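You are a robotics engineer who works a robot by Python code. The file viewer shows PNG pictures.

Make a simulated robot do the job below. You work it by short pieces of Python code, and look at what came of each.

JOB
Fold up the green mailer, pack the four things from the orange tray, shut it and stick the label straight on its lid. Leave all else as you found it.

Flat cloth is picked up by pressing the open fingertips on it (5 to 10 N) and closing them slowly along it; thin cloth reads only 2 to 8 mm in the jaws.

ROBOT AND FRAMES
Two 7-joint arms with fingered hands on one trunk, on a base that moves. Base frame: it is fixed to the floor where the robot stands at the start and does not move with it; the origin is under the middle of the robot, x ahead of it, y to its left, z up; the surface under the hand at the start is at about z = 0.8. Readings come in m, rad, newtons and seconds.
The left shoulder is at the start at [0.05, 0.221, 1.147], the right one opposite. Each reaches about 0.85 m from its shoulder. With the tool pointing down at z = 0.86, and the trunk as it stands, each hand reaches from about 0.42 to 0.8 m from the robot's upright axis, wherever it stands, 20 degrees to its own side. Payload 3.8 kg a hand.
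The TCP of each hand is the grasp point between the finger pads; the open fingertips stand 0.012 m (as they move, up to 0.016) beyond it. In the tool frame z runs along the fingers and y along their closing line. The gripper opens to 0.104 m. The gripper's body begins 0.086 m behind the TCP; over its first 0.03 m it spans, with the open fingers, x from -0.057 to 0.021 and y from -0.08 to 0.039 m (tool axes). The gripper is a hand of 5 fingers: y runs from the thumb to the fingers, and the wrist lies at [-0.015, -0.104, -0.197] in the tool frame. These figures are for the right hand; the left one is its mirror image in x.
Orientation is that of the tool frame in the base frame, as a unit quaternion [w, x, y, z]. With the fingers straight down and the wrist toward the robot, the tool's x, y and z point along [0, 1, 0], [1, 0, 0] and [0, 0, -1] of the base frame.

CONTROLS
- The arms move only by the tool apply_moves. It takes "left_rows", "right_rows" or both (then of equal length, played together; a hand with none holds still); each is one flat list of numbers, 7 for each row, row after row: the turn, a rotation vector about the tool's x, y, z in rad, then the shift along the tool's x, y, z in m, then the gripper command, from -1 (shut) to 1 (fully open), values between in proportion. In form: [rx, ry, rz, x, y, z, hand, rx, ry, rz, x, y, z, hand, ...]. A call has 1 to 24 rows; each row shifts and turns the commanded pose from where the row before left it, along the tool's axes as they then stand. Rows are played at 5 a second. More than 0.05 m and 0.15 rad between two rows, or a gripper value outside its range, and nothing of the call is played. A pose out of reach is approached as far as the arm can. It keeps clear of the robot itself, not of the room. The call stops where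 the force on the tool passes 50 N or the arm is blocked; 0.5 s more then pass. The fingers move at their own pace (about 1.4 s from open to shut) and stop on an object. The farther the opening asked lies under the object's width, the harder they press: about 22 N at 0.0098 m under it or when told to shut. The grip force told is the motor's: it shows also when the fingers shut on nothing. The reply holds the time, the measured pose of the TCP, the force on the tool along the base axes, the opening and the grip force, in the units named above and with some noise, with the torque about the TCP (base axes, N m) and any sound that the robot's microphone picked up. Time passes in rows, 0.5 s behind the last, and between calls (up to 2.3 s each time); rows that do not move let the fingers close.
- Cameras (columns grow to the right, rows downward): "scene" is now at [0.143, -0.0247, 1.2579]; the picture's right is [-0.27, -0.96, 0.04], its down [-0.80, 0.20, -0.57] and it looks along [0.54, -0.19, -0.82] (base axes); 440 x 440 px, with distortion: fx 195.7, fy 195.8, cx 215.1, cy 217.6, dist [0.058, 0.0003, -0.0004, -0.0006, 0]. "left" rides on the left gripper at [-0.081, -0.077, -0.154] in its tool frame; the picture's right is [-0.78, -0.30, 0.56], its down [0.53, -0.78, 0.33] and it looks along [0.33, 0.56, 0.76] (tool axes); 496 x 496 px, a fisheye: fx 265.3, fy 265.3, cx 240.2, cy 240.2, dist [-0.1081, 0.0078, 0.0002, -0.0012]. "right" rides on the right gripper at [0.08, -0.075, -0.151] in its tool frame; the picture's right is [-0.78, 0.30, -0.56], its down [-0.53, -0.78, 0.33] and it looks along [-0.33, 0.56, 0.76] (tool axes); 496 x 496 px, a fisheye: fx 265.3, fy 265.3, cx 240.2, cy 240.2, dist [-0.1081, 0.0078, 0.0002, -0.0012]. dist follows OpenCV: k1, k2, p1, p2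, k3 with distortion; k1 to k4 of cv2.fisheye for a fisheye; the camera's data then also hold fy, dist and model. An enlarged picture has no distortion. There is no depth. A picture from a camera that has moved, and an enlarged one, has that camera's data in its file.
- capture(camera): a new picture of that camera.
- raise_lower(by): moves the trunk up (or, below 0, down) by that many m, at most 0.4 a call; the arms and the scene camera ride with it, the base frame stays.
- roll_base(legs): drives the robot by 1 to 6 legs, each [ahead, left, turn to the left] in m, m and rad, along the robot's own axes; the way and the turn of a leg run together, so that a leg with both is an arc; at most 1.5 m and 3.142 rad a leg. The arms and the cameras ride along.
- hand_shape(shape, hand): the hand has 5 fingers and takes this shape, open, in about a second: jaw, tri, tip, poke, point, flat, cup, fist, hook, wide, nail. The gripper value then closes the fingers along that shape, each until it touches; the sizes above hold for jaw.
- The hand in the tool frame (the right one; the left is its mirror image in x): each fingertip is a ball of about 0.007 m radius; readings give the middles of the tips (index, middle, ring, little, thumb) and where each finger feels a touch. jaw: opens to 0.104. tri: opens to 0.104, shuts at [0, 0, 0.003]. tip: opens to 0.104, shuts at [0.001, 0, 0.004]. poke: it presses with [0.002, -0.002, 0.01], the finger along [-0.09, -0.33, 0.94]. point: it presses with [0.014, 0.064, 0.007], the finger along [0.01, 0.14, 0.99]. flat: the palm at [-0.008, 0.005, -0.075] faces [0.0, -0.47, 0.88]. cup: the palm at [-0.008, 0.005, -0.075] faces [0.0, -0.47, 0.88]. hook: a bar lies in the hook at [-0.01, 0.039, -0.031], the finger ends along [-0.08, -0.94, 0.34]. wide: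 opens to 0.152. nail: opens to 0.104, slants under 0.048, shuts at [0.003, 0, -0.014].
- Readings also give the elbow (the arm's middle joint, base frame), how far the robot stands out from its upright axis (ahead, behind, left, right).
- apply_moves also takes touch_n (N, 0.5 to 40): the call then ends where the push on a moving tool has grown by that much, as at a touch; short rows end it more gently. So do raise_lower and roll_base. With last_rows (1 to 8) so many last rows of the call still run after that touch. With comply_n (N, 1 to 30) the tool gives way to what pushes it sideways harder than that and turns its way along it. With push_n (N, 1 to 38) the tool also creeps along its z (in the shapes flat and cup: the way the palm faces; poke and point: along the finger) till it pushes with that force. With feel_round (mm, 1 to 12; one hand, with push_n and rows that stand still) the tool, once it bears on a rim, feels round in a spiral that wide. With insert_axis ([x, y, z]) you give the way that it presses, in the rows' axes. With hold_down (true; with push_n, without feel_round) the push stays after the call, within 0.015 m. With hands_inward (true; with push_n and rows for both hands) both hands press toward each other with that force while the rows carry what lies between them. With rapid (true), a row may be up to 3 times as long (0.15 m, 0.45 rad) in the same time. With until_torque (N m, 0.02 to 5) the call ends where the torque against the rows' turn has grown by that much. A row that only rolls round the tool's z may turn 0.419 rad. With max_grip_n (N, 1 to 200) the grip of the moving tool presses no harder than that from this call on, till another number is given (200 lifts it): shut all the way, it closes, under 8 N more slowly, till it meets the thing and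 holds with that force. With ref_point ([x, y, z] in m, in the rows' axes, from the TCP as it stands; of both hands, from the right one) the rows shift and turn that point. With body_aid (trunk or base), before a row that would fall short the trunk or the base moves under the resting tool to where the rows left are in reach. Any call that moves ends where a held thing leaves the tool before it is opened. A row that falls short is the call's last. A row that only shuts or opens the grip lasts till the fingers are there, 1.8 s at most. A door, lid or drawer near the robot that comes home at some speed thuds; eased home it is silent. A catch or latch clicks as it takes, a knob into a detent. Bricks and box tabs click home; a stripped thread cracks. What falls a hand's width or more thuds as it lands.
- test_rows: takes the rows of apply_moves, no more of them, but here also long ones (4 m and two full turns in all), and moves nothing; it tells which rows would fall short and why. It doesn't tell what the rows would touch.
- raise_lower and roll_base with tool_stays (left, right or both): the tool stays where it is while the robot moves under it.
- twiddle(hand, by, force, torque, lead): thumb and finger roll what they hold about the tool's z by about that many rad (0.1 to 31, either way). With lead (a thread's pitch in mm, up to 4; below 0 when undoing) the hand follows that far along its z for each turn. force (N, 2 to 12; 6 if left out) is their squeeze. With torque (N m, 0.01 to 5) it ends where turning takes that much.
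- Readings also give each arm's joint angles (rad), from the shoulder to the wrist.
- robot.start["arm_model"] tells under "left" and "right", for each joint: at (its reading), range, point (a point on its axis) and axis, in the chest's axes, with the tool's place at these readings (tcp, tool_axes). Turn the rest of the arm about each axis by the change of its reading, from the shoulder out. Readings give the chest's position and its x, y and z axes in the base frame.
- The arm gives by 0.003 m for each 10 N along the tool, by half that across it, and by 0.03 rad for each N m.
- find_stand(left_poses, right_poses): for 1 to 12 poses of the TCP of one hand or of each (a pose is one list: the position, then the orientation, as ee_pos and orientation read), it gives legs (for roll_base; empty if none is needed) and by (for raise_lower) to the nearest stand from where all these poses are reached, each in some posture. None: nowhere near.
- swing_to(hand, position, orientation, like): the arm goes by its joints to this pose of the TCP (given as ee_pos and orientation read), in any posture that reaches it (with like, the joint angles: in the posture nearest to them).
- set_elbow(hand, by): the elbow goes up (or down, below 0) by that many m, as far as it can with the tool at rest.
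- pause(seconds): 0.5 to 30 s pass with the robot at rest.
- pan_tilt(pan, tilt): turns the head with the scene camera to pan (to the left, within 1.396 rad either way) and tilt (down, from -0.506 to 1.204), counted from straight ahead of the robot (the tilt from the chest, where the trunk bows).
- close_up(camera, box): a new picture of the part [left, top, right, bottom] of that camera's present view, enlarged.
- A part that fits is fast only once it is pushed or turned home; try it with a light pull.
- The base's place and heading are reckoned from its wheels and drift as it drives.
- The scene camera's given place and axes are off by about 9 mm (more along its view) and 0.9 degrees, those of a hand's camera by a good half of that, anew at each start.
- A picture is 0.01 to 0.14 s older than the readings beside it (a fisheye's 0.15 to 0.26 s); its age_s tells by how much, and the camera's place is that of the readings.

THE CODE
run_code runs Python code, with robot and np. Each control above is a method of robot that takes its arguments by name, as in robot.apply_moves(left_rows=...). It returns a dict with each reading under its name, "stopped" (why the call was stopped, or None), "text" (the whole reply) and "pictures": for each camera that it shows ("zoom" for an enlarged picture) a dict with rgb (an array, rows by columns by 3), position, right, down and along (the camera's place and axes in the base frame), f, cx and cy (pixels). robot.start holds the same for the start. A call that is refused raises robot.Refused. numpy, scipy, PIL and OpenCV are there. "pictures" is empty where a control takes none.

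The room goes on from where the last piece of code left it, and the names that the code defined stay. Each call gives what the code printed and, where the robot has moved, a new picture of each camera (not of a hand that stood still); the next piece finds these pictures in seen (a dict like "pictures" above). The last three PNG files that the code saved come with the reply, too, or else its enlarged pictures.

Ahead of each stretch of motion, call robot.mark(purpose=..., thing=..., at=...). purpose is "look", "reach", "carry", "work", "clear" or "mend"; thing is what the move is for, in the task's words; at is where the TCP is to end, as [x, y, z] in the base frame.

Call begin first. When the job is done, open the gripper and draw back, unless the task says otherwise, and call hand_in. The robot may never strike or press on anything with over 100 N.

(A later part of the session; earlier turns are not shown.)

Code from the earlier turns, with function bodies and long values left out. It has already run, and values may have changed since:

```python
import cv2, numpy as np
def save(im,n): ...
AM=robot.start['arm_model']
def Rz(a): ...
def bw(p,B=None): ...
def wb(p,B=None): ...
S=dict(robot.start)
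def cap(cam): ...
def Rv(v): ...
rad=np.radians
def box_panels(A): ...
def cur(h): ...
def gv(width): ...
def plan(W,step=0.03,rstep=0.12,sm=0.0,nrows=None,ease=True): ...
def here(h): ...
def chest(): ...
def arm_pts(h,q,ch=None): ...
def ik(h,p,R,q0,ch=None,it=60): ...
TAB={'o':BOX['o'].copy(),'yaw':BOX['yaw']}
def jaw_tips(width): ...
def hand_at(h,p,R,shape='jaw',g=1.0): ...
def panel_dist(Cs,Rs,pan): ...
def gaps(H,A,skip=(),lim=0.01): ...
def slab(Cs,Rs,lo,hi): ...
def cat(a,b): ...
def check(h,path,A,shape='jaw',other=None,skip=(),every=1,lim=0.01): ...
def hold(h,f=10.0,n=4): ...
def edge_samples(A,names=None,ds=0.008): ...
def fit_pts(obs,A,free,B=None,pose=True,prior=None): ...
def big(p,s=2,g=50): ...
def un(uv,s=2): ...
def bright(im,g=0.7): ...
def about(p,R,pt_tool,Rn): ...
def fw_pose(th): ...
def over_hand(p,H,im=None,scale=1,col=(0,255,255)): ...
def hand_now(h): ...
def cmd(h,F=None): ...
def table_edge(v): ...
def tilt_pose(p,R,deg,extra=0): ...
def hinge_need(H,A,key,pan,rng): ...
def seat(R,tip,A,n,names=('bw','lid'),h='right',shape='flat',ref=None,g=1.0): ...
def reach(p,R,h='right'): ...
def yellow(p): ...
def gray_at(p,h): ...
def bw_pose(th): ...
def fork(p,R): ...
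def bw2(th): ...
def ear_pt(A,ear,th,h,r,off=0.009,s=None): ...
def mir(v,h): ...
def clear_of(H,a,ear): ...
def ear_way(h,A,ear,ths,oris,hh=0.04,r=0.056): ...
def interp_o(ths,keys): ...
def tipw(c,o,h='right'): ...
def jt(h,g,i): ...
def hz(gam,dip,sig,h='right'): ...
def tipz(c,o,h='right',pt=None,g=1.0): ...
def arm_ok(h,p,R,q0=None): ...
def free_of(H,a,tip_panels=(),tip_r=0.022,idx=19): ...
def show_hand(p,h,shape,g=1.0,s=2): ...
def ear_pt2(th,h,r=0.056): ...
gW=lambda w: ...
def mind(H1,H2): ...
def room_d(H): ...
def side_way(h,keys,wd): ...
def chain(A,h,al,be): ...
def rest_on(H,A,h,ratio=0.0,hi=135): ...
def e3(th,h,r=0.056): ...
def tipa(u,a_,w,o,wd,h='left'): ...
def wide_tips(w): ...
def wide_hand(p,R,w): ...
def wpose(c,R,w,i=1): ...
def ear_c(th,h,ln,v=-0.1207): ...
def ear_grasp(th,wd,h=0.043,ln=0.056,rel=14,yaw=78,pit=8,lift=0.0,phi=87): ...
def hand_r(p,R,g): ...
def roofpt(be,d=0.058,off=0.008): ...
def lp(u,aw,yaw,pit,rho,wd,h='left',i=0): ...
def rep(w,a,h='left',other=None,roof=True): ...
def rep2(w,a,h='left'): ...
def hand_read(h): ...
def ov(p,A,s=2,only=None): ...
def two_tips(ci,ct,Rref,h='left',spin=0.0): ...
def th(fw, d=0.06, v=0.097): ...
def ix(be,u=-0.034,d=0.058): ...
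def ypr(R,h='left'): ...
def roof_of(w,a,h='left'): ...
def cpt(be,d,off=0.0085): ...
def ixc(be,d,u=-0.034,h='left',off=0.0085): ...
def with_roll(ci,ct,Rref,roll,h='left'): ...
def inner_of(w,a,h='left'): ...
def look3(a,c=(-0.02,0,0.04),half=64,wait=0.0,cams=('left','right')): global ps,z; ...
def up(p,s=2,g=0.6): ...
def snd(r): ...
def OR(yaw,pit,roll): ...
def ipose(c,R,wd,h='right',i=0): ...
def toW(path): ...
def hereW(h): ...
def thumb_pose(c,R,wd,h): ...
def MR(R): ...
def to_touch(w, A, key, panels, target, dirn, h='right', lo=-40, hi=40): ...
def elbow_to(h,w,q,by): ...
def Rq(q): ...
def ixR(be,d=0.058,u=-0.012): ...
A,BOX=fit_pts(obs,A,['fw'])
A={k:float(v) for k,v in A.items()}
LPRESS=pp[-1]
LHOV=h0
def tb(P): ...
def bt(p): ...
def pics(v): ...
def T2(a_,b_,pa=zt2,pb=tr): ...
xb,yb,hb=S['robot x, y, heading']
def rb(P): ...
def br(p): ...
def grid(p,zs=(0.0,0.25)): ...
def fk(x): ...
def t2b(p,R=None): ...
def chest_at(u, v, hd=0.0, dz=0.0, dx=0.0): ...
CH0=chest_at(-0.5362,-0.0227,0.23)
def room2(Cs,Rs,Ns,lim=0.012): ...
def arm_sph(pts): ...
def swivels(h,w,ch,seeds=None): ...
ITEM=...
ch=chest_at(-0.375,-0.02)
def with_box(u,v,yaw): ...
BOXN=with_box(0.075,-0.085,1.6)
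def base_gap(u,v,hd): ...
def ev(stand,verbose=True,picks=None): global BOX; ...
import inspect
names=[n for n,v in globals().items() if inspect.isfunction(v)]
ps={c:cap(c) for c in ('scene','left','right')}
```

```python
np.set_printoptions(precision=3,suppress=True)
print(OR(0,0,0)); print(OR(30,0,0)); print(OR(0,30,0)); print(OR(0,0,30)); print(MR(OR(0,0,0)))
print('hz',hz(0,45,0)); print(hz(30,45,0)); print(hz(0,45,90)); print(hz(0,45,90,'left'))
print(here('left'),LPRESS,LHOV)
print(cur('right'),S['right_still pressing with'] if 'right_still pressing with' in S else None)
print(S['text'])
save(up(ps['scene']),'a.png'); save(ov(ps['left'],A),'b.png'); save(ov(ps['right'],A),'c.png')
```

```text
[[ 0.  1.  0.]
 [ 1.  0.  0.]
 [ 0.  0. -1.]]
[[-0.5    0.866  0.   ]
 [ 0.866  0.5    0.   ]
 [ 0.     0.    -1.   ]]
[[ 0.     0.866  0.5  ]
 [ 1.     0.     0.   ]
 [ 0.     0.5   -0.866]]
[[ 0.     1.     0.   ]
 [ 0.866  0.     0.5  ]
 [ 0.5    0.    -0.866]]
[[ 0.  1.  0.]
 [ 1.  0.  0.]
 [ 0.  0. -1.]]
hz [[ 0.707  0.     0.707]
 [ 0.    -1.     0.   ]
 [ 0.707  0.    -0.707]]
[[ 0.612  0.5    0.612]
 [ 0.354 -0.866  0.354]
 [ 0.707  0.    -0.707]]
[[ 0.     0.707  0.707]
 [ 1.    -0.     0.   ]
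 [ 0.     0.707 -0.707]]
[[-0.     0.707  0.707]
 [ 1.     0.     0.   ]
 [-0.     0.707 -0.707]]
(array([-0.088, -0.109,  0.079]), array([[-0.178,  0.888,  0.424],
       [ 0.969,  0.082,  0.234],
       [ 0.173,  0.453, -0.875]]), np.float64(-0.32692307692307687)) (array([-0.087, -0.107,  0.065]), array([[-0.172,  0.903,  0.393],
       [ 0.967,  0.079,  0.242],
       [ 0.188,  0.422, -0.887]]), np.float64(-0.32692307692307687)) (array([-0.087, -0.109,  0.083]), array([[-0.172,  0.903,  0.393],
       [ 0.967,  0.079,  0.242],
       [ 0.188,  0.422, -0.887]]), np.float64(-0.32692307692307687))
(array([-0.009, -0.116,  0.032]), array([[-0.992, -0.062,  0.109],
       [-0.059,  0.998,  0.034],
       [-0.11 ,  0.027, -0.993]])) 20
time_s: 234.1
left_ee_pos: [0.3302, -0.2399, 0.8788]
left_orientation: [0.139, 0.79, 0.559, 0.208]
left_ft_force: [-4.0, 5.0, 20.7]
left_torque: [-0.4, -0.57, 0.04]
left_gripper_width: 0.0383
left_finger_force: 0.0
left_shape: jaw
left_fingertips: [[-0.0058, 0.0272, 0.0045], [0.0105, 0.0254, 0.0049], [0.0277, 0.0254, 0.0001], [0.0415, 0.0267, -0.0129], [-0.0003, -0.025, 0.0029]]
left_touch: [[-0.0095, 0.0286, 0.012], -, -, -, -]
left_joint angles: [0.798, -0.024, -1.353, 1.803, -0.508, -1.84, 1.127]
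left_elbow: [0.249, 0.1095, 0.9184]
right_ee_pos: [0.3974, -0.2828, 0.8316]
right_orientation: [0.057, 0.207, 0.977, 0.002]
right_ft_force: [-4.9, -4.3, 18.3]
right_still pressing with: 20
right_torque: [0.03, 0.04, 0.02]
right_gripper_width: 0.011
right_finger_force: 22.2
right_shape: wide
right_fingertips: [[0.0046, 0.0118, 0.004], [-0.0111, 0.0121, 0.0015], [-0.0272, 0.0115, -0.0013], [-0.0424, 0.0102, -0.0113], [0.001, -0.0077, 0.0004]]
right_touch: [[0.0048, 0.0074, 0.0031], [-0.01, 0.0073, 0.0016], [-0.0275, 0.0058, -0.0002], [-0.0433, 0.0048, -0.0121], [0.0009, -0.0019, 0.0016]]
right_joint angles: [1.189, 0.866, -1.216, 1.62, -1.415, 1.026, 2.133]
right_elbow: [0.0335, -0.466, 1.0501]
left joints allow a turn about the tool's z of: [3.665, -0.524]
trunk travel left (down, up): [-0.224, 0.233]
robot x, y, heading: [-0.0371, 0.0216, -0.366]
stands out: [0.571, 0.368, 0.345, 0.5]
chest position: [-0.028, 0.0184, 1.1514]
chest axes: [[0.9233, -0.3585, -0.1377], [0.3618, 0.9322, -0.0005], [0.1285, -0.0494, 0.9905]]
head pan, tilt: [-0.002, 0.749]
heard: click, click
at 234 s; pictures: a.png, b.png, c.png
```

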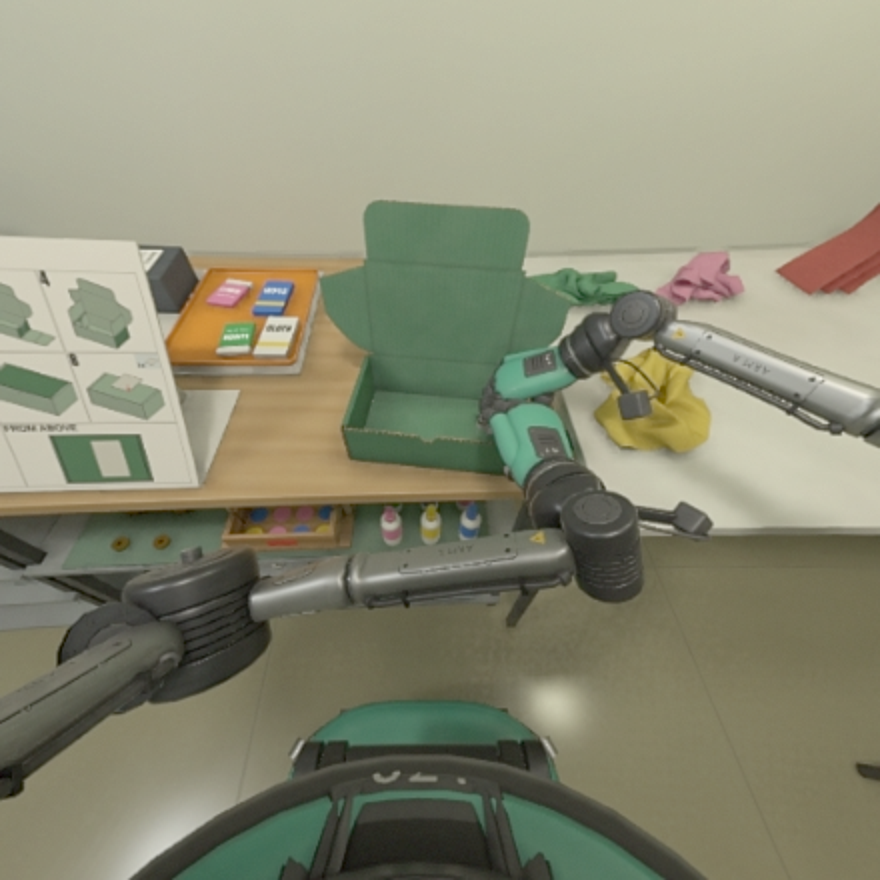

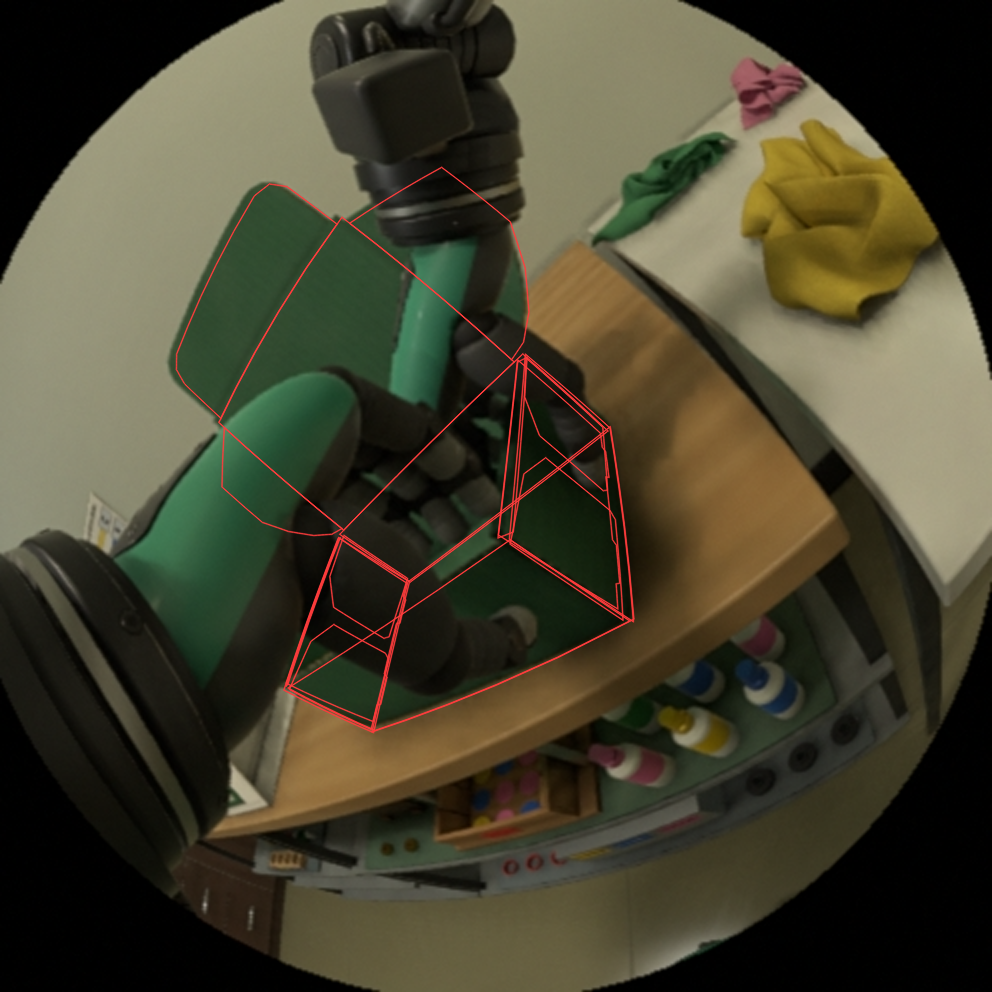

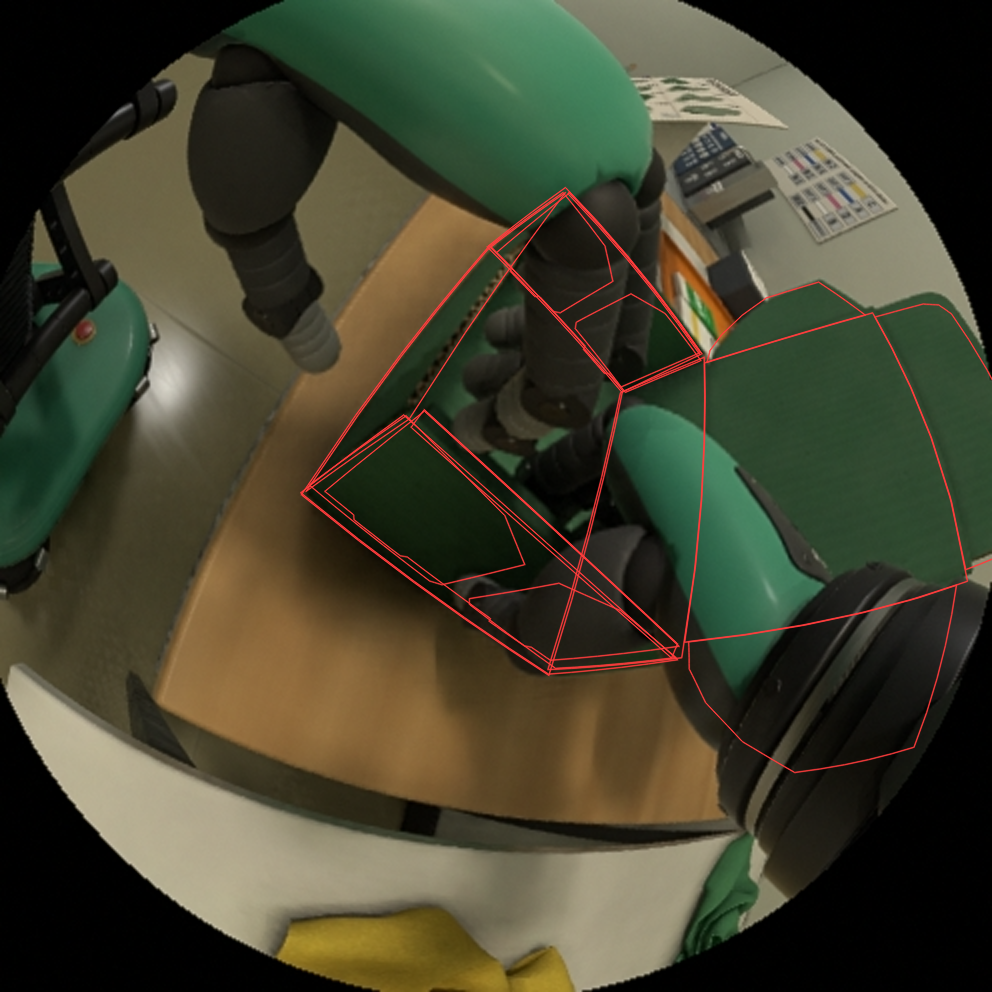

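```python
print(xb,yb,hb, S['robot x, y, heading'])
print(chest()); print(chest_at(-0.536,-0.023,0.0))
print(tb([xb,yb,0.8]), np.degrees(hb-TAB['yaw']))
print(ITEM)
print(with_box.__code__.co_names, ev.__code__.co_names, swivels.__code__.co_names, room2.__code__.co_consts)
B_=dict(BOX)
ev((-0.395,-0.15,-25))
print(BOX)
```

```text
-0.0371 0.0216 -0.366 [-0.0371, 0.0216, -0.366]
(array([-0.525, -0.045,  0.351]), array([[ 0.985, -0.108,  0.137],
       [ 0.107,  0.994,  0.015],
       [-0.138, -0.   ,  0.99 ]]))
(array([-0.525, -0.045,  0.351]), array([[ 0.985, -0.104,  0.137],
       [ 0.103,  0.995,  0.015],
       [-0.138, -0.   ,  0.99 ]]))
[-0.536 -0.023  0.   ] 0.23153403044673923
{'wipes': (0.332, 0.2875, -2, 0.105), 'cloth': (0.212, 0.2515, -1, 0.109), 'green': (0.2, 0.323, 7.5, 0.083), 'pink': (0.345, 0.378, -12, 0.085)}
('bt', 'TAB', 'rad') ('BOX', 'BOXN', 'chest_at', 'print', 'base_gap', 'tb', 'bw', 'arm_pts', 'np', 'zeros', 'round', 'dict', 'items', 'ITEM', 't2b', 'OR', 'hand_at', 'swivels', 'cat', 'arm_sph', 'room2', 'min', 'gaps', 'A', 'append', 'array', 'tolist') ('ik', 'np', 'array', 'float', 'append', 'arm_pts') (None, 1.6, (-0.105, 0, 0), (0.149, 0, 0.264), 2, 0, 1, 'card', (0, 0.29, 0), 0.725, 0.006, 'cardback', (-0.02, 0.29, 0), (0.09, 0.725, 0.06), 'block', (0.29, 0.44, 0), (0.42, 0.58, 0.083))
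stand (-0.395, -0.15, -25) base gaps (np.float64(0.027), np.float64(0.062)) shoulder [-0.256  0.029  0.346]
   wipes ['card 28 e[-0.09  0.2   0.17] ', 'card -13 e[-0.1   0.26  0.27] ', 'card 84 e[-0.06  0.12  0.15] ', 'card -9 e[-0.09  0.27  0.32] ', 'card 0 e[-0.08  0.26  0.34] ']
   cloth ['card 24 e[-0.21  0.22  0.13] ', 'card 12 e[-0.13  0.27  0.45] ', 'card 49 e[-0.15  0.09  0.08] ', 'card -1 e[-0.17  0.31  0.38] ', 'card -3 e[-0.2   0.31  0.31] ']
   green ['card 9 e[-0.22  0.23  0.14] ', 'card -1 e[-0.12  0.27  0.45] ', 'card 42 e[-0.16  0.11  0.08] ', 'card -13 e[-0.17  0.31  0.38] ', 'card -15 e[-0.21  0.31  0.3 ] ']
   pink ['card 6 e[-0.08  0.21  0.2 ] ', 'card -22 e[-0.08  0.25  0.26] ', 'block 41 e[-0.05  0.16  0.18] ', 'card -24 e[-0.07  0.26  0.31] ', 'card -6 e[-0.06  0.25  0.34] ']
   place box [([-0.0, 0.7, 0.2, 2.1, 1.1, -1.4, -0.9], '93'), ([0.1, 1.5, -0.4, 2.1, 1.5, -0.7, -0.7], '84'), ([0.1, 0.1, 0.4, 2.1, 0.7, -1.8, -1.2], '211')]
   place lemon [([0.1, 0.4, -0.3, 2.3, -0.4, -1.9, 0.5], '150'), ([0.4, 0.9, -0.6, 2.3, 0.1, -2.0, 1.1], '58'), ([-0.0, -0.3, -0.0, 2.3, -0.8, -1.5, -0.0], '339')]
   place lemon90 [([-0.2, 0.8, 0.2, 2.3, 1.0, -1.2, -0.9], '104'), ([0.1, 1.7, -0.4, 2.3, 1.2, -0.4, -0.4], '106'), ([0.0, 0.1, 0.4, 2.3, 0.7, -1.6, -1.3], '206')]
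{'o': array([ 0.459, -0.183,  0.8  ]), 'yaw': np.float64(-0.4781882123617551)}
at 234 s; pictures: none, as the robot has not moved
```

```python
def obst(Cs,Rs):
    Xt=tb(bw(Cs)); X=Xt@Rz(rad(1.6))
    Y=X-np.array([-0.105,0,0]); e2=np.array([0.149,0,0.264]); L=np.linalg.norm(e2); e2=e2/L; e3=np.array([e2[2],0,-e2[0]])
    Yc=np.stack([Y@e2,Y[:,1],Y@e3],1)
    return {'bench':slab(X,Rs,[-0.119,-0.242,-0.035],[0.5,0.76,0]),'white':slab(X,Rs,[-0.175,-1.2,-0.03],[0.5,-0.262,0]),
      'card':np.minimum(slab(Yc,Rs,[0,0.29,0],[L,0.725,0.006]),slab(X,Rs,[-0.02,0.29,0],[0.09,0.725,0.06])),
      'yellow':slab(Xt,Rs,[0,-0.5,0],[0.21,-0.305,0.055]),'block':slab(X,Rs,[0.29,0.44,0],[0.42,0.58,0.083]),'wall':slab(X,Rs,[0.5,-2,-1],[0.6,2,2])}
def handg(h,p,R,wd):
    if wd>0.104:
        H=wide_hand(np.zeros(3),np.eye(3),wd)
        return (H[0]*([1,1,1] if h=='right' else [-1,1,1]))@R.T+p,H[1],H[2]
    return hand_at(h,p,R,'jaw',gv(wd))
def wid(g,shape): return (g+1)*(0.076 if shape=='wide' else 0.052)
def survey(h,path,a,q0=None,ch=None,shape='jaw',lim=0.05,qs=None,other=None,show=True,boxskip=()):
    chs=ch if isinstance(ch,list) else [ch]*len(path)
    lo,hi=np.array(AM[h]['range']).T; best={}; q=np.array(S[h+'_joint angles'] if q0 is None else q0); emax=0; Q=[]
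    pn=box_panels(a)
    for k,(p,R,g) in enumerate(path):
        if qs is None: q,e=ik(h,p,R,q,chs[k]); emax=max(emax,e)
        else: q=qs[k]
        Q.append(q); pts=arm_pts(h,q,chs[k])[2]
        H=handg(h,p,R,wid(g,shape)); HA=cat(H,arm_sph(pts))
        D=obst(HA[0],HA[1])
        for n,pan in pn.items():
            if n not in boxskip: D[n]=panel_dist(HA[0],HA[1],pan)[0]
        if other is not None:
            O=other[k] if isinstance(other,list) else other
            D['other']=(np.linalg.norm(HA[0][:,None]-O[0][None],axis=-1)-HA[1][:,None]-O[1][None]).min(1)
        for n,d in D.items():
            for part,m in (('h',slice(0,len(H[0]))),('a',slice(len(H[0]),None))):
                i=d[m].argmin(); key=n+'/'+part
                if key not in best or d[m][i]<best[key][0]: best[key]=(d[m][i],HA[2][m][i],k)
    Q=np.array(Q); mg=np.minimum(Q-lo,hi-Q).min(0)
    if show:
        print('  n',len(path)-1,'ikerr %.1f'%(emax*1000),'margins',mg.round(2),'qend',Q[-1].round(2),'elbow',tb(bw(pts[3])))
        print('   ',' '.join('%s:%s %.0f@%d'%(k[:-2],v[1],v[0]*1000,v[2]) for k,v in sorted(best.items(),key=lambda kv:kv[1][0]) if v[0]<lim))
    return Q,best,emax,mg
print(wide_tips(0.104),wide_tips(0.13),wide_tips(0.152))
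print(np.array(AM['left']['range']))
print(arm_sph(arm_pts('left',S['left_joint angles'])[2])[1:])
print(arm_pts('left',S['left_joint angles'])[2])
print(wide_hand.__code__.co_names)
```

```text
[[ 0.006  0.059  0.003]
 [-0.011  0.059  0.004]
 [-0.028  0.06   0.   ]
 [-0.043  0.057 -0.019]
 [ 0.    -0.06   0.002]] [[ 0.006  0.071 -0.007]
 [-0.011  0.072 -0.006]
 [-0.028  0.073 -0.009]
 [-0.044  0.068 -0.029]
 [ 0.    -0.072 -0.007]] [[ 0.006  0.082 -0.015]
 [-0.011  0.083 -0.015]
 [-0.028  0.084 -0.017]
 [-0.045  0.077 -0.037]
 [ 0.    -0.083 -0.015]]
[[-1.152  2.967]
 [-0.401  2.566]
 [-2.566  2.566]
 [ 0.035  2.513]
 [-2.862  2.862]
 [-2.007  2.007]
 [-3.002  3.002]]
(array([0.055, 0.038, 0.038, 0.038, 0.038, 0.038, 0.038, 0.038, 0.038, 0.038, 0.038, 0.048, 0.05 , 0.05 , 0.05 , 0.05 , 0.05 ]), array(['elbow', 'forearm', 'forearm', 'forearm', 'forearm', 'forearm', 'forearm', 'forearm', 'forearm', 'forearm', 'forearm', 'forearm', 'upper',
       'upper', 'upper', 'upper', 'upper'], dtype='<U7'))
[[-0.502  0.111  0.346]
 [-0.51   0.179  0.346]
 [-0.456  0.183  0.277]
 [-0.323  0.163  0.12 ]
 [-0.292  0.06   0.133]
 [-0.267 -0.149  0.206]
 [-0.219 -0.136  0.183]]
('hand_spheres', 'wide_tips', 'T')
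at 234 s; pictures: none, as the robot has not moved
```

```python
BOX0=dict(BOX); BOX=dict(BOXN)
AP=dict(A); AP['wR']=4
ST=(-0.395,-0.15,-25); CH=chest_at(*ST)
def pick_pose(name,roll,dyaw=0,wc=0.017,wd=None,pit=0,it=None):
    u,v,yw,L=(it or ITEM)[name]; wd=wd or L
    T=(wide_tips(wd) if wd>0.104 else jaw_tips(wd))*[-1,1,1]
    R=OR(yw+dyaw,pit,roll); mid=0.5*(0.5*(T[0]+T[1])+T[4])
    p=np.array([u,v,wc])-R@mid
    return t2b(p,R)
def manifold(h,p,R,q0,ch,n=40,ds=0.08):
    q0,e=ik(h,p,R,q0,ch); out=[]
    lo,hi=np.array(AM[h]['range']).T
    for sg in (1,-1):
        q=q0.copy(); last=None; L=[]
        for i in range(n):
            P,Aa,pts,axs=arm_pts(h,q,ch); J=np.vstack([np.cross(axs,P-pts).T,0.2*axs.T]); nv=np.linalg.svd(J)[2][-1]
            if last is None: nv*=sg*np.sign(nv[2])
            elif nv@last<0: nv=-nv
            last=nv; q2,e=ik(h,p,R,np.clip(q+nv*ds,lo,hi),ch)
            if e>1e-3 or np.linalg.norm(q2-q)<ds*0.3: break
            q=q2; L.append(q)
        out=(L[::-1]+[q0]) if sg==1 else out+L
    return out
for nm,roll,dy in (('wipes',10,0),('cloth',10,0),('green',22,0),('pink',25,6)):
    p,R=pick_pose(nm,roll,dy); print(nm)
    for q in manifold('left',p,R,[0.7,-0.2,0.3,1.2,0,-1,0],CH,n=14,ds=0.2):
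        pts=arm_pts('left',q,CH)[2]; Hs=arm_sph(pts); D=obst(Hs[0],Hs[1])
        print('   ',q.round(2),'elbow',tb(bw(pts[3])),'card %.0f bench %.0f'%(D['card'].min()*1000,D['bench'].min()*1000))
BOX=dict(BOX0)
```

```text
.09   0.268  0.303] card -12 bench 168
    [ 0.76  1.44 -0.89  1.13  1.31 -0.66  0.16] elbow [-0.089  0.267  0.308] card -11 bench 168
    [ 0.88  1.45 -1.04  1.13  1.33 -0.64  0.17] elbow [-0.087  0.267  0.312] card -10 bench 168
cloth
    [ 1.81  0.07  2.02  1.78 -0.81 -0.97 -1.87] elbow [ 0.026 -0.05   0.362] card 52 bench 167
    [ 1.69  0.02  1.94  1.78 -0.76 -1.05 -1.77] elbow [ 0.022 -0.063  0.331] card 52 bench 167
    [ 1.58 -0.01  1.85  1.78 -0.7  -1.13 -1.68] elbow [ 0.015 -0.072  0.3  ] card 52 bench 167
    [ 1.46 -0.04  1.76  1.78 -0.64 -1.19 -1.59] elbow [ 0.006 -0.076  0.268] card 52 bench 167
    [ 1.34 -0.06  1.67  1.78 -0.57 -1.25 -1.49] elbow [-0.005 -0.076  0.238] card 52 bench 167
    [ 1.22 -0.07  1.58  1.78 -0.5  -1.31 -1.4 ] elbow [-0.017 -0.072  0.209] card 52 bench 154
    [ 1.1  -0.06  1.49  1.78 -0.42 -1.36 -1.3 ] elbow [-0.032 -0.064  0.181] card 52 bench 126
    [ 0.99 -0.05  1.4   1.78 -0.35 -1.4  -1.2 ] elbow [-0.048 -0.052  0.156] card 52 bench 101
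    [ 0.87 -0.02  1.31  1.78 -0.26 -1.43 -1.1 ] elbow [-0.064 -0.036  0.134] card 52 bench 79
    [ 0.76  0.01  1.22  1.78 -0.18 -1.45 -0.99] elbow [-0.082 -0.018  0.115] card 52 bench 60
    [ 0.65  0.06  1.14  1.78 -0.09 -1.47 -0.89] elbow [-0.1    0.004  0.099] card 52 bench 44
    [ 0.54  0.11  1.07  1.78 -0.   -1.47 -0.78] elbow [-0.117  0.029  0.087] card 52 bench 32
    [ 0.44  0.17  1.    1.78  0.09 -1.47 -0.67] elbow [-0.135  0.055  0.08 ] card 52 bench 26
    [ 0.33  0.24  0.93  1.78  0.18 -1.45 -0.56] elbow [-0.152  0.084  0.077] card 52 bench 28
    [ 0.23  0.32  0.87  1.78  0.26 -1.43 -0.45] elbow [-0.168  0.113  0.079] card 52 bench 36
    [ 0.13  0.4   0.82  1.78  0.35 -1.39 -0.34] elbow [-0.182  0.143  0.086] card 49 bench 49
    [ 0.03  0.49  0.77  1.78  0.43 -1.35 -0.23] elbow [-0.194  0.172  0.097] card 40 bench 65
    [-0.07  0.58  0.74  1.78  0.51 -1.3  -0.13] elbow [-0.204  0.201  0.113] card 31 bench 83
    [-0.17  0.68  0.71  1.78  0.59 -1.24 -0.03] elbow [-0.211  0.227  0.134] card 21 bench 104
    [-0.28  0.77  0.69  1.78  0.66 -1.17  0.07] elbow [-0.216  0.251  0.158] card 13 bench 126
    [-0.39  0.87  0.69  1.78  0.72 -1.1   0.16] elbow [-0.218  0.271  0.184] card 7 bench 150
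    [-0.51  0.96  0.7   1.78  0.77 -1.03  0.25] elbow [-0.217  0.287  0.211] card 3 bench 167
    [-0.65  1.04  0.74  1.78  0.82 -0.96  0.34] elbow [-0.214  0.299  0.238] card 1 bench 167
    [-0.79  1.11  0.79  1.78  0.86 -0.9   0.41] elbow [-0.209  0.307  0.263] card -0 bench 167
    [-0.94  1.17  0.87  1.78  0.89 -0.84  0.47] elbow [-0.204  0.312  0.285] card -1 bench 167
    [-1.09  1.21  0.96  1.78  0.91 -0.79  0.53] elbow [-0.199  0.314  0.303] card -2 bench 167
    [-1.15  1.23  1.    1.78  0.91 -0.77  0.55] elbow [-0.197  0.315  0.31 ] card -2 bench 167
green
    [ 1.78  0.12  2.02  1.75 -0.74 -0.74 -1.94] elbow [ 0.03  -0.037  0.355] card 45 bench 160
    [ 1.67  0.07  1.94  1.75 -0.72 -0.81 -1.82] elbow [ 0.026 -0.049  0.325] card 45 bench 160
    [ 1.56  0.03  1.86  1.75 -0.69 -0.88 -1.71] elbow [ 0.019 -0.058  0.294] card 45 bench 160
    [ 1.44  0.    1.77  1.75 -0.66 -0.95 -1.6 ] elbow [ 0.01  -0.063  0.263] card 45 bench 160
    [ 1.32 -0.01  1.68  1.75 -0.61 -1.01 -1.5 ] elbow [-0.002 -0.063  0.233] card 45 bench 160
    [ 1.2  -0.02  1.59  1.75 -0.56 -1.07 -1.39] elbow [-0.015 -0.059  0.203] card 45 bench 148
    [ 1.08 -0.02  1.5   1.75 -0.51 -1.13 -1.29] elbow [-0.031 -0.05   0.176] card 45 bench 121
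    [ 0.96 -0.    1.41  1.75 -0.45 -1.18 -1.18] elbow [-0.048 -0.038  0.151] card 45 bench 96
    [ 0.84  0.02  1.32  1.75 -0.38 -1.22 -1.07] elbow [-0.066 -0.022  0.129] card 45 bench 74
    [ 0.73  0.05  1.24  1.75 -0.31 -1.26 -0.97] elbow [-0.084 -0.003  0.11 ] card 45 bench 55
    [ 0.61  0.1   1.15  1.75 -0.24 -1.29 -0.85] elbow [-0.104  0.019  0.096] card 45 bench 41
    [ 0.5   0.15  1.08  1.75 -0.17 -1.31 -0.74] elbow [-0.123  0.044  0.085] card 45 bench 30
    [ 0.39  0.22  1.01  1.75 -0.09 -1.32 -0.63] elbow [-0.141  0.071  0.079] card 45 bench 27
    [ 0.29  0.29  0.94  1.75 -0.01 -1.33 -0.51] elbow [-0.159  0.1    0.078] card 45 bench 32
    [ 0.18  0.36  0.88  1.75  0.07 -1.33 -0.4 ] elbow [-0.175  0.129  0.082] card 43 bench 42
    [ 0.08  0.44  0.83  1.75  0.15 -1.31 -0.28] elbow [-0.19   0.158  0.091] card 34 bench 57
    [-0.02  0.53  0.79  1.75  0.22 -1.29 -0.17] elbow [-0.202  0.187  0.105] card 25 bench 75
    [-0.13  0.62  0.75  1.75  0.3  -1.26 -0.05] elbow [-0.211  0.214  0.122] card 16 bench 95
    [-0.23  0.71  0.72  1.75  0.37 -1.23  0.06] elbow [-0.218  0.239  0.144] card 7 bench 116
    [-0.35  0.81  0.71  1.75  0.44 -1.18  0.17] elbow [-0.222  0.261  0.169] card 0 bench 139
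    [-0.47  0.9   0.71  1.75  0.5  -1.13  0.28] elbow [-0.222  0.279  0.196] card -4 bench 160
    [-0.59  0.98  0.73  1.75  0.55 -1.08  0.38] elbow [-0.221  0.294  0.223] card -8 bench 160
    [-0.73  1.06  0.77  1.75  0.6  -1.03  0.47] elbow [-0.217  0.304  0.249] card -10 bench 160
    [-0.88  1.13  0.83  1.75  0.63 -0.98  0.55] elbow [-0.212  0.31   0.273] card -12 bench 160
    [-1.03  1.18  0.91  1.75  0.66 -0.94  0.62] elbow [-0.206  0.314  0.294] card -13 bench 160
    [-1.15  1.21  0.99  1.75  0.68 -0.91  0.67] elbow [-0.201  0.315  0.308] card -13 bench 160
pink
    [ 1.78  0.61  2.23  0.88 -1.37 -0.51 -1.7 ] elbow [0.029 0.101 0.343] card 85 bench 156
    [ 1.7   0.56  2.12  0.88 -1.25 -0.57 -1.66] elbow [0.03  0.09  0.329] card 89 bench 156
    [ 1.62  0.53  2.01  0.88 -1.13 -0.63 -1.62] elbow [0.031 0.082 0.313] card 91 bench 156
    [ 1.54  0.5   1.9   0.88 -1.01 -0.7  -1.56] elbow [0.029 0.076 0.296] card 93 bench 156
    [ 1.46  0.48  1.79  0.88 -0.9  -0.75 -1.5 ] elbow [0.026 0.073 0.278] card 94 bench 156
    [ 1.37  0.46  1.67  0.88 -0.79 -0.8  -1.44] elbow [0.021 0.072 0.261] card 94 bench 156
    [ 1.28  0.46  1.56  0.88 -0.68 -0.85 -1.37] elbow [0.015 0.074 0.244] card 94 bench 156
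    [ 1.2   0.47  1.44  0.88 -0.57 -0.89 -1.29] elbow [0.008 0.079 0.228] card 92 bench 156
    [ 1.11  0.48  1.33  0.88 -0.46 -0.93 -1.22] elbow [-0.001  0.086  0.214] card 90 bench 156
    [ 1.03  0.5   1.21  0.88 -0.35 -0.95 -1.14] elbow [-0.01   0.096  0.201] card 86 bench 146
    [ 0.95  0.54  1.1   0.88 -0.24 -0.97 -1.06] elbow [-0.019  0.107  0.191] card 80 bench 136
    [ 0.87  0.57  0.99  0.88 -0.13 -0.99 -0.98] elbow [-0.029  0.121  0.184] card 73 bench 129
    [ 0.79  0.62  0.88  0.88 -0.01 -0.99 -0.89] elbow [-0.039  0.135  0.179] card 65 bench 124
    [ 0.72  0.67  0.77  0.88  0.1  -0.99 -0.81] elbow [-0.049  0.151  0.178] card 54 bench 123
    [ 0.65  0.73  0.65  0.88  0.21 -0.98 -0.73] elbow [-0.058  0.166  0.179] card 43 bench 124
    [ 0.59  0.8   0.54  0.88  0.32 -0.96 -0.64] elbow [-0.066  0.182  0.183] card 32 bench 128
    [ 0.54  0.87  0.43  0.88  0.43 -0.93 -0.56] elbow [-0.072  0.197  0.191] card 20 bench 136
    [ 0.49  0.94  0.31  0.88  0.54 -0.9  -0.49] elbow [-0.078  0.211  0.2  ] card 9 bench 145
    [ 0.46  1.01  0.19  0.88  0.65 -0.86 -0.41] elbow [-0.082  0.224  0.212] card -0 bench 156
    [ 0.44  1.08  0.06  0.88  0.76 -0.82 -0.35] elbow [-0.084  0.234  0.226] card -9 bench 156
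    [ 0.44  1.15 -0.08  0.88  0.85 -0.77 -0.29] elbow [-0.085  0.243  0.24 ] card -15 bench 156
    [ 0.47  1.22 -0.23  0.88  0.94 -0.73 -0.24] elbow [-0.084  0.248  0.253] card -20 bench 156
    [ 0.52  1.27 -0.38  0.88  1.02 -0.69 -0.19] elbow [-0.083  0.252  0.265] card -23 bench 156
    [ 0.59  1.31 -0.54  0.88  1.09 -0.65 -0.16] elbow [-0.081  0.254  0.276] card -24 bench 156
    [ 0.68  1.34 -0.7   0.88  1.15 -0.62 -0.14] elbow [-0.079  0.255  0.284] card -25 bench 156
    [ 0.78  1.36 -0.87  0.88  1.2  -0.6  -0.12] elbow [-0.078  0.256  0.291] card -25 bench 156
    [ 0.89  1.38 -1.02  0.88  1.24 -0.58 -0.1 ] elbow [-0.076  0.256  0.297] card -25 bench 156
    [ 1.    1.39 -1.18  0.88  1.27 -0.56 -0.09] elbow [-0.074  0.255  0.302] card -24 bench 156
    [ 1.12  1.39 -1.34  0.88  1.31 -0.54 -0.08] elbow [-0.072  0.255  0.307] card -23 bench 156
at 234 s; pictures: none, as the robot has not moved
```

```python
def grip_mid(wd,off=0.0):
    T=(wide_tips(wd) if wd>0.104 else jaw_tips(wd))*[-1,1,1]
    return 0.5*(0.5*(T[0]+T[1])+T[4])
def place_pose(u,v,yaw,roll,wd,wc,off=0.0,pit=0):
    R=OR(yaw,pit,roll); side=Rz(rad(yaw))@np.array([0,1,0])
    return np.array([u,v,wc])-off*side-R@grip_mid(wd),R
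pn=box_panels(AP)
def boxgap(H,names=('fw','bw','lid','tuck','iL','iR','sL','sR','wL','wR')):
    o=[]
    for n in names:
        d=panel_dist(H[0],H[1],pn[n])[0]; i=d.argmin(); o.append((d[i],n,H[2][i]))
    o.sort(); return ' '.join('%s:%s %.0f'%(n,m,d*1000) for d,n,m in o[:3])
for lab,wd,wc in (('big',0.107,0.009),('lemon',0.084,0.024)):
  for u in (0.034,-0.026):
    for roll in (5,12,20,26):
        for off in (-0.006,0,0.008):
            p,R=place_pose(u,0,-90,roll,wd,wc,off)
            print(lab,u,roll,off,boxgap(handg('left',p,R,wd+0.012)))
for v in (0.03,-0.03):
  for u in (-0.008,-0.003):
    for roll in (22,):
        p,R=place_pose(u,v,0,roll,0.084,0.024); print('l90',u,v,boxgap(handg('left',p,R,0.095)))
```

```text
big 0.034 5 -0.006 bw:little -9 lid:little -9 wL:wrist 17
big 0.034 5 0 bw:little -4 lid:little -3 wL:wrist 23
big 0.034 5 0.008 bw:little 4 lid:little 5 iR:middle 26
big 0.034 12 -0.006 bw:little -6 lid:little -1 iR:middle 26
big 0.034 12 0 bw:little -0 lid:little 5 iR:middle 26
big 0.034 12 0.008 bw:little 8 lid:little 13 iR:middle 26
big 0.034 20 -0.006 bw:little -1 lid:little 7 iR:middle 26
big 0.034 20 0 bw:little 5 lid:little 13 iR:middle 26
big 0.034 20 0.008 bw:little 13 lid:little 21 iR:middle 26
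big 0.034 26 -0.006 bw:little 3 lid:little 12 iR:middle 26
big 0.034 26 0 bw:little 9 lid:little 18 iR:middle 26
big 0.034 26 0.008 bw:little 17 lid:little 25 iR:middle 26
big -0.026 5 -0.006 fw:thumb 22 iR:middle 26 iL:thumb 30
big -0.026 5 0 fw:thumb 16 iR:middle 26 iL:thumb 30
big -0.026 5 0.008 fw:thumb 9 iR:middle 26 iL:thumb 30
big -0.026 12 -0.006 fw:thumb 13 iR:middle 26 iL:thumb 30
big -0.026 12 0 fw:thumb 7 iR:middle 26 iL:thumb 30
big -0.026 12 0.008 fw:thumb -0 iR:middle 26 iL:thumb 30
big -0.026 20 -0.006 fw:thumb 2 iR:middle 26 iL:thumb 30
big -0.026 20 0 fw:thumb -4 iR:middle 26 iL:thumb 30
big -0.026 20 0.008 fw:thumb -10 iR:middle 26 iL:thumb 30
big -0.026 26 -0.006 fw:thumb -7 iR:middle 26 iL:thumb 30
big -0.026 26 0 fw:thumb -12 iR:middle 26 iL:thumb 30
big -0.026 26 0.008 fw:thumb -15 iR:middle 26 iL:thumb 30
lemon 0.034 5 -0.006 bw:little -9 lid:little -8 wL:wrist 20
lemon 0.034 5 0 bw:little -4 lid:little -2 wL:wrist 25
lemon 0.034 5 0.008 bw:little 4 lid:little 6 wL:wrist 33
lemon 0.034 12 -0.006 bw:little -6 lid:little -3 iR:middle 34
lemon 0.034 12 0 bw:little -0 lid:little 3 iR:middle 34
lemon 0.034 12 0.008 bw:little 8 lid:little 11 iR:middle 34
lemon 0.034 20 -0.006 bw:little -2 lid:little 3 iR:middle 34
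lemon 0.034 20 0 bw:little 4 lid:little 9 iR:middle 34
lemon 0.034 20 0.008 bw:little 12 lid:little 17 iR:middle 34
lemon 0.034 26 -0.006 bw:little 1 lid:little 8 iR:middle 34
lemon 0.034 26 0 bw:little 7 lid:little 14 iR:middle 34
lemon 0.034 26 0.008 bw:little 15 lid:little 21 iR:middle 34
lemon -0.026 5 -0.006 fw:thumb 26 iR:middle 34 sR:middle 36
lemon -0.026 5 0 fw:thumb 20 iR:middle 34 sR:middle 36
lemon -0.026 5 0.008 fw:thumb 12 iR:middle 34 sR:middle 36
lemon -0.026 12 -0.006 fw:thumb 18 iR:middle 34 sR:middle 36
lemon -0.026 12 0 fw:thumb 13 iR:middle 34 sR:middle 36
lemon -0.026 12 0.008 fw:thumb 5 iR:middle 34 sR:middle 36
lemon -0.026 20 -0.006 fw:thumb 9 iR:middle 34 sR:middle 36
lemon -0.026 20 0 fw:thumb 4 iR:middle 34 sR:middle 36
lemon -0.026 20 0.008 fw:thumb -3 iR:middle 34 sR:middle 36
lemon -0.026 26 -0.006 fw:thumb 2 iR:middle 34 sR:middle 36
lemon -0.026 26 0 fw:thumb -3 iR:middle 34 sR:middle 36
lemon -0.026 26 0.008 fw:thumb -9 iR:middle 34 sR:middle 36
l90 -0.008 0.03 fw:thumb -2 bw:middle 11 lid:middle 14
l90 -0.003 0.03 fw:thumb 3 bw:middle 6 lid:middle 10
l90 -0.008 -0.03 fw:thumb -2 bw:middle 11 lid:middle 14
l90 -0.003 -0.03 fw:thumb 3 bw:middle 6 lid:middle 10
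at 234 s; pictures: none, as the robot has not moved
```

```python
def TP(u,v,w,yaw,pit,roll,g): 
    p,R=t2b(np.array([u,v,w]),OR(yaw,pit,roll)); return (p,R,g)
def arc(st0,st1,n=12):
    th=rad(st1[2]-st0[2]); d=Rz(-rad(st0[2]))[:2,:2]@(np.array(st1[:2])-st0[:2])
    k=1.0 if abs(th)<1e-6 else (th/2)/np.sin(th/2)
    leg=Rz(-th/2)[:2,:2]@d*k; out=[]
    for t in np.linspace(0,1,n):
        a=th*t; kk=t if abs(a)<1e-6 else t*np.sin(a/2)/(a/2)
        q=np.array(st0[:2])+Rz(rad(st0[2])+a/2)[:2,:2]@leg*kk; out.append((q[0],q[1],st0[2]+np.degrees(a)))
    return [float(leg[0]),float(leg[1]),float(th)],out
BOX=dict(BOX0)
LUP=(LHOV[0]+[-0.01,0,0.02],LHOV[1],LHOV[2])
READY=(0.15,0.185,0.15,0,0,18)
WL=[LPRESS,LHOV,LUP,TP(-0.10,0.0,0.15,0,15,15,0.3),TP(0.0,0.15,0.16,0,5,18,1),TP(*READY,1)]
pL=plan(WL,step=0.035,sm=0.06)
Q,_,_,_=survey('left',pL,A)
BOX=dict(BOXN)
leg,sts=arc((-0.536,-0.023,0.2),ST); print(leg,[np.round(base_gap(*s),3).tolist() for s in sts[5:]])
rd=TP(*READY,1)
Q,_,_,_=survey('left',[rd]*len(sts),AP,q0=Q[-1],ch=[chest_at(*s) for s in sts])
qR_=Q[-1]
BOX=dict(BOX0)
```

```text
n 16 ikerr 0.1 margins [1.84 0.37 1.22 0.31 2.38 0.   1.88] qend [ 1.11  0.21 -0.46  1.26  0.08 -1.55  0.19] elbow [-0.234  0.245  0.205]
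    iR:index -7@0 sR:index -7@0 efR:index -5@0 oR:index -3@0 fw:ring -0@0 wL:index 13@13 tuck:cam 21@16 lid:cam 43@16 bench:thumb 45@0
[0.16631950460249212, -0.0945197036895854, -0.43982297150257105] [[0.118, 0.138], [0.1, 0.128], [0.084, 0.117], [0.068, 0.104], [0.053, 0.091], [0.04, 0.077], [0.027, 0.062]]
  n 11 ikerr 0.0 margins [1.11 0.61 1.83 0.26 2.45 0.23 2.8 ] qend [-0.04  0.64  0.74  2.26  0.41 -1.78  0.04] elbow [-0.19   0.21   0.124]
at 234 s; pictures: none, as the robot has not moved
```

```python
BOX=dict(BOX0)
READY=(0.16,0.20,0.13,0,18,15)
WL=[LPRESS,LHOV,LUP,TP(-0.09,-0.02,0.14,0,28,12,0.3),TP(0.0,0.15,0.15,0,25,15,1),TP(*READY,1)]
pL=plan(WL,step=0.035,sm=0.06)
Q,_,_,_=survey('left',pL,A)
BOX=dict(BOXN)
rd=TP(*READY,1)
Q,_,_,_=survey('left',[rd]*len(sts),AP,q0=Q[-1],ch=[chest_at(*s) for s in sts])
qR_=Q[-1]
CH=chest_at(*ST)
gw=lambda w:float(np.clip(w/0.076-1,-1,1))
def BP(u,v,w,yaw,pit,roll,g): return (np.array([u,v,w],float),OR(yaw,pit,roll),g)
def upz(w,dz,g=None,du=0,dv=0): return (w[0]+[du,dv,dz],w[1],w[2] if g is None else g)
def cycle(name,roll,dy,pu,wc,q,start,show=True):
    L=ITEM[name][3]; go=gw(L+0.022); gs=gw(L)
    pk=pick_pose(name,roll,dy,wd=L)+(go,)
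    if start is None: W=[rd[:2]+(go,),upz(pk,0.06),pk]
    else: W=[start,upz(start,0.095),BP(0.0,0.10,0.13,-70,0,roll,go),TP(0.14,0.19,0.12,-25,0,roll,go),upz(pk,0.06),pk]
    print(name,'reach'); Q,_,_,_=survey('left',plan(W,step=0.04,rstep=0.14,sm=0.05),AP,q0=q,ch=CH,shape='wide',lim=0.045)
    pl=place_pose(pu,0,-90,roll,L,wc)+(gs,); pk=pk[:2]+(gs,)
    W=[pk,upz(pk,0.06),TP(0.14,0.19,0.12,-25,0,roll,gs),BP(0.0,0.10,0.125,-70,0,roll,gs),upz(pl,0.095),pl]
    print(name,'carry'); Q,_,_,_=survey('left',plan(W,step=0.04,rstep=0.14,sm=0.05),AP,q0=Q[-1],ch=CH,shape='wide',lim=0.045)
    return Q[-1],pl
q,st=cycle('wipes',20,0,0.03,0.009,qR_,None)
q,st=cycle('cloth',10,0,-0.024,0.009,q,st)
q,st=cycle('pink',24,6,0.03,0.024,q,st)
q,st=cycle('green',18,0,-0.02,0.024,q,st)
BOX=dict(BOX0)
```

```text
n 16 ikerr 0.0 margins [1.92 0.37 1.22 0.25 2.38 0.08 1.88] qend [ 1.04  0.55 -0.79  1.51  0.2  -1.22  0.61] elbow [-0.27   0.334  0.202]
    iR:index -7@0 sR:index -7@0 efR:index -5@0 oR:index -3@0 fw:ring -0@0 wL:index 23@13 oL:thumb 42@9 sL:thumb 43@9 lid:cam 44@16 iL:thumb 44@9 tuck:cam 45@16 bench:thumb 45@0 efL:thumb 46@9
  n 11 ikerr 0.1 margins [1.45 0.26 1.48 0.17 2.39 0.73 1.16] qend [ 0.58  2.3  -1.09  2.35  0.19 -0.67  1.84] elbow [-0.212  0.268  0.511]
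    
wipes reach
  n 8 ikerr 0.2 margins [0.24 0.   1.48 0.17 1.58 1.34 1.16] qend [-0.91  2.43 -0.47  1.22  1.29  0.07  1.39] elbow [0.008 0.126 0.43 ]
    bench:index 12@8 wL:cam 18@4
wipes carry
  n 18 ikerr 0.2 margins [0.24 0.   1.58 0.02 1.57 1.77 1.5 ] qend [-0.47  2.07 -0.07  2.2   0.34 -0.09  0.71] elbow [-0.054  0.219  0.442]
    wL:ring -9@10 bench:index -4@18 base:index -4@18 lid:ring 5@11 bw:little 7@18 sL:thumb 29@14 iL:thumb 30@14 iR:middle 32@17 oL:thumb 32@14 sR:middle 34@16 ebR:middle 35@17 oR:middle 38@18 fw:cam 39@18 ebL:index 39@11 wR:little 41@16 tuck:little 43@11
cloth reach
  n 16 ikerr 0.1 margins [0.69 0.01 1.6  0.12 1.9  1.71 1.7 ] qend [ 0.09  2.02 -0.8   1.78  0.8  -0.3   1.3 ] elbow [-0.117  0.265  0.453]
    wL:middle -9@9 lid:little -6@7 bench:index -4@0 base:index -4@0 bw:little 7@0 card:forearm 15@16 tuck:little 32@7 iR:middle 32@0 sR:middle 34@2 sL:thumb 34@4 iL:thumb 35@4 ebR:middle 35@0 oL:thumb 37@4 oR:middle 38@0 fw:cam 39@0 card:wrist 39@13 wR:little 41@2 ebL:thumb 42@0
cloth carry
  n 16 ikerr 0.2 margins [0.73 0.02 1.6  0.11 1.89 1.71 1.7 ] qend [-0.42  2.17 -0.15  2.27  0.44  0.    0.77] elbow [-0.053  0.204  0.466]
    wL:middle -9@7 base:index -3@16 bench:index -3@16 lid:ring 1@9 fw:thumb 12@16 card:forearm 15@0 sL:thumb 30@12 iR:middle 30@15 iL:thumb 31@12 sR:middle 32@14 oL:thumb 33@12 efR:middle 34@15 oR:middle 37@16 bw:index 37@8 ebR:ring 37@16 card:wrist 39@3 efL:thumb 39@12 ebL:index 39@8 tuck:little 41@9
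pink reach
  n 20 ikerr 6.9 margins [0.   0.1  1.56 0.   1.53 1.64 1.48] qend [-1.15  2.34 -0.54  0.87  1.19  0.3   1.52] elbow [0.011 0.148 0.375]
    wL:ring -10@9 base:index -3@0 bench:index -3@0 lid:little 7@7 fw:thumb 12@0 iR:middle 30@0 sR:middle 32@2 sL:thumb 32@4 iL:thumb 33@4 efR:middle 34@0 oL:thumb 35@4 oR:middle 37@0 ebR:ring 37@0 bw:index 38@8 efL:thumb 40@0 ebL:index 40@8 tuck:little 41@7 card:forearm 42@14 block:little 44@19
pink carry
  n 20 ikerr 5.6 margins [0.   0.16 1.55 0.   1.67 1.65 1.46] qend [-0.35  2.01 -0.14  2.26  0.38 -0.16  0.59] elbow [-0.068  0.235  0.439]
    wL:middle -10@11 bench:index 3@0 bw:little 10@20 base:index 10@20 lid:little 11@19 sL:index 30@13 iL:index 31@13 oL:index 34@13 iR:middle 35@20 sR:middle 37@19 ebL:index 37@13 ebR:middle 39@20 block:little 41@0 oR:middle 42@20 card:forearm 43@7 tuck:little 43@13
green reach
  n 17 ikerr 0.2 margins [0.8  0.07 1.57 0.03 1.87 1.52 1.79] qend [ 0.3   1.97 -0.97  1.73  0.8  -0.48  1.21] elbow [-0.135  0.281  0.438]
    card:forearm -12@17 wL:ring -9@8 lid:ring 4@7 bench:index 4@17 bw:little 10@0 base:index 10@0 card:wrist 25@14 iR:middle 35@0 sR:middle 37@1 sL:index 37@8 oL:index 37@8 iL:index 38@7 ebR:middle 39@0 tuck:little 40@7 ebL:index 41@8 oR:middle 42@0
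green carry
  n 17 ikerr 0.1 margins [0.89 0.1  1.57 0.02 1.87 1.52 1.79] qend [-0.26  2.05 -0.24  2.37  0.44 -0.15  0.62] elbow [-0.075  0.234  0.454]
    card:forearm -12@0 wL:ring -8@9 bench:index 3@0 lid:ring 9@10 base:index 10@17 fw:thumb 11@17 card:wrist 25@3 sL:index 30@10 iL:index 31@10 oL:index 33@10 iR:middle 36@17 ebL:index 37@10 sR:middle 37@16 efR:middle 39@17 bw:middle 41@10 oR:middle 42@17 tuck:little 43@10 ebR:ring 45@17
at 234 s; pictures: none, as the robot has not moved
```

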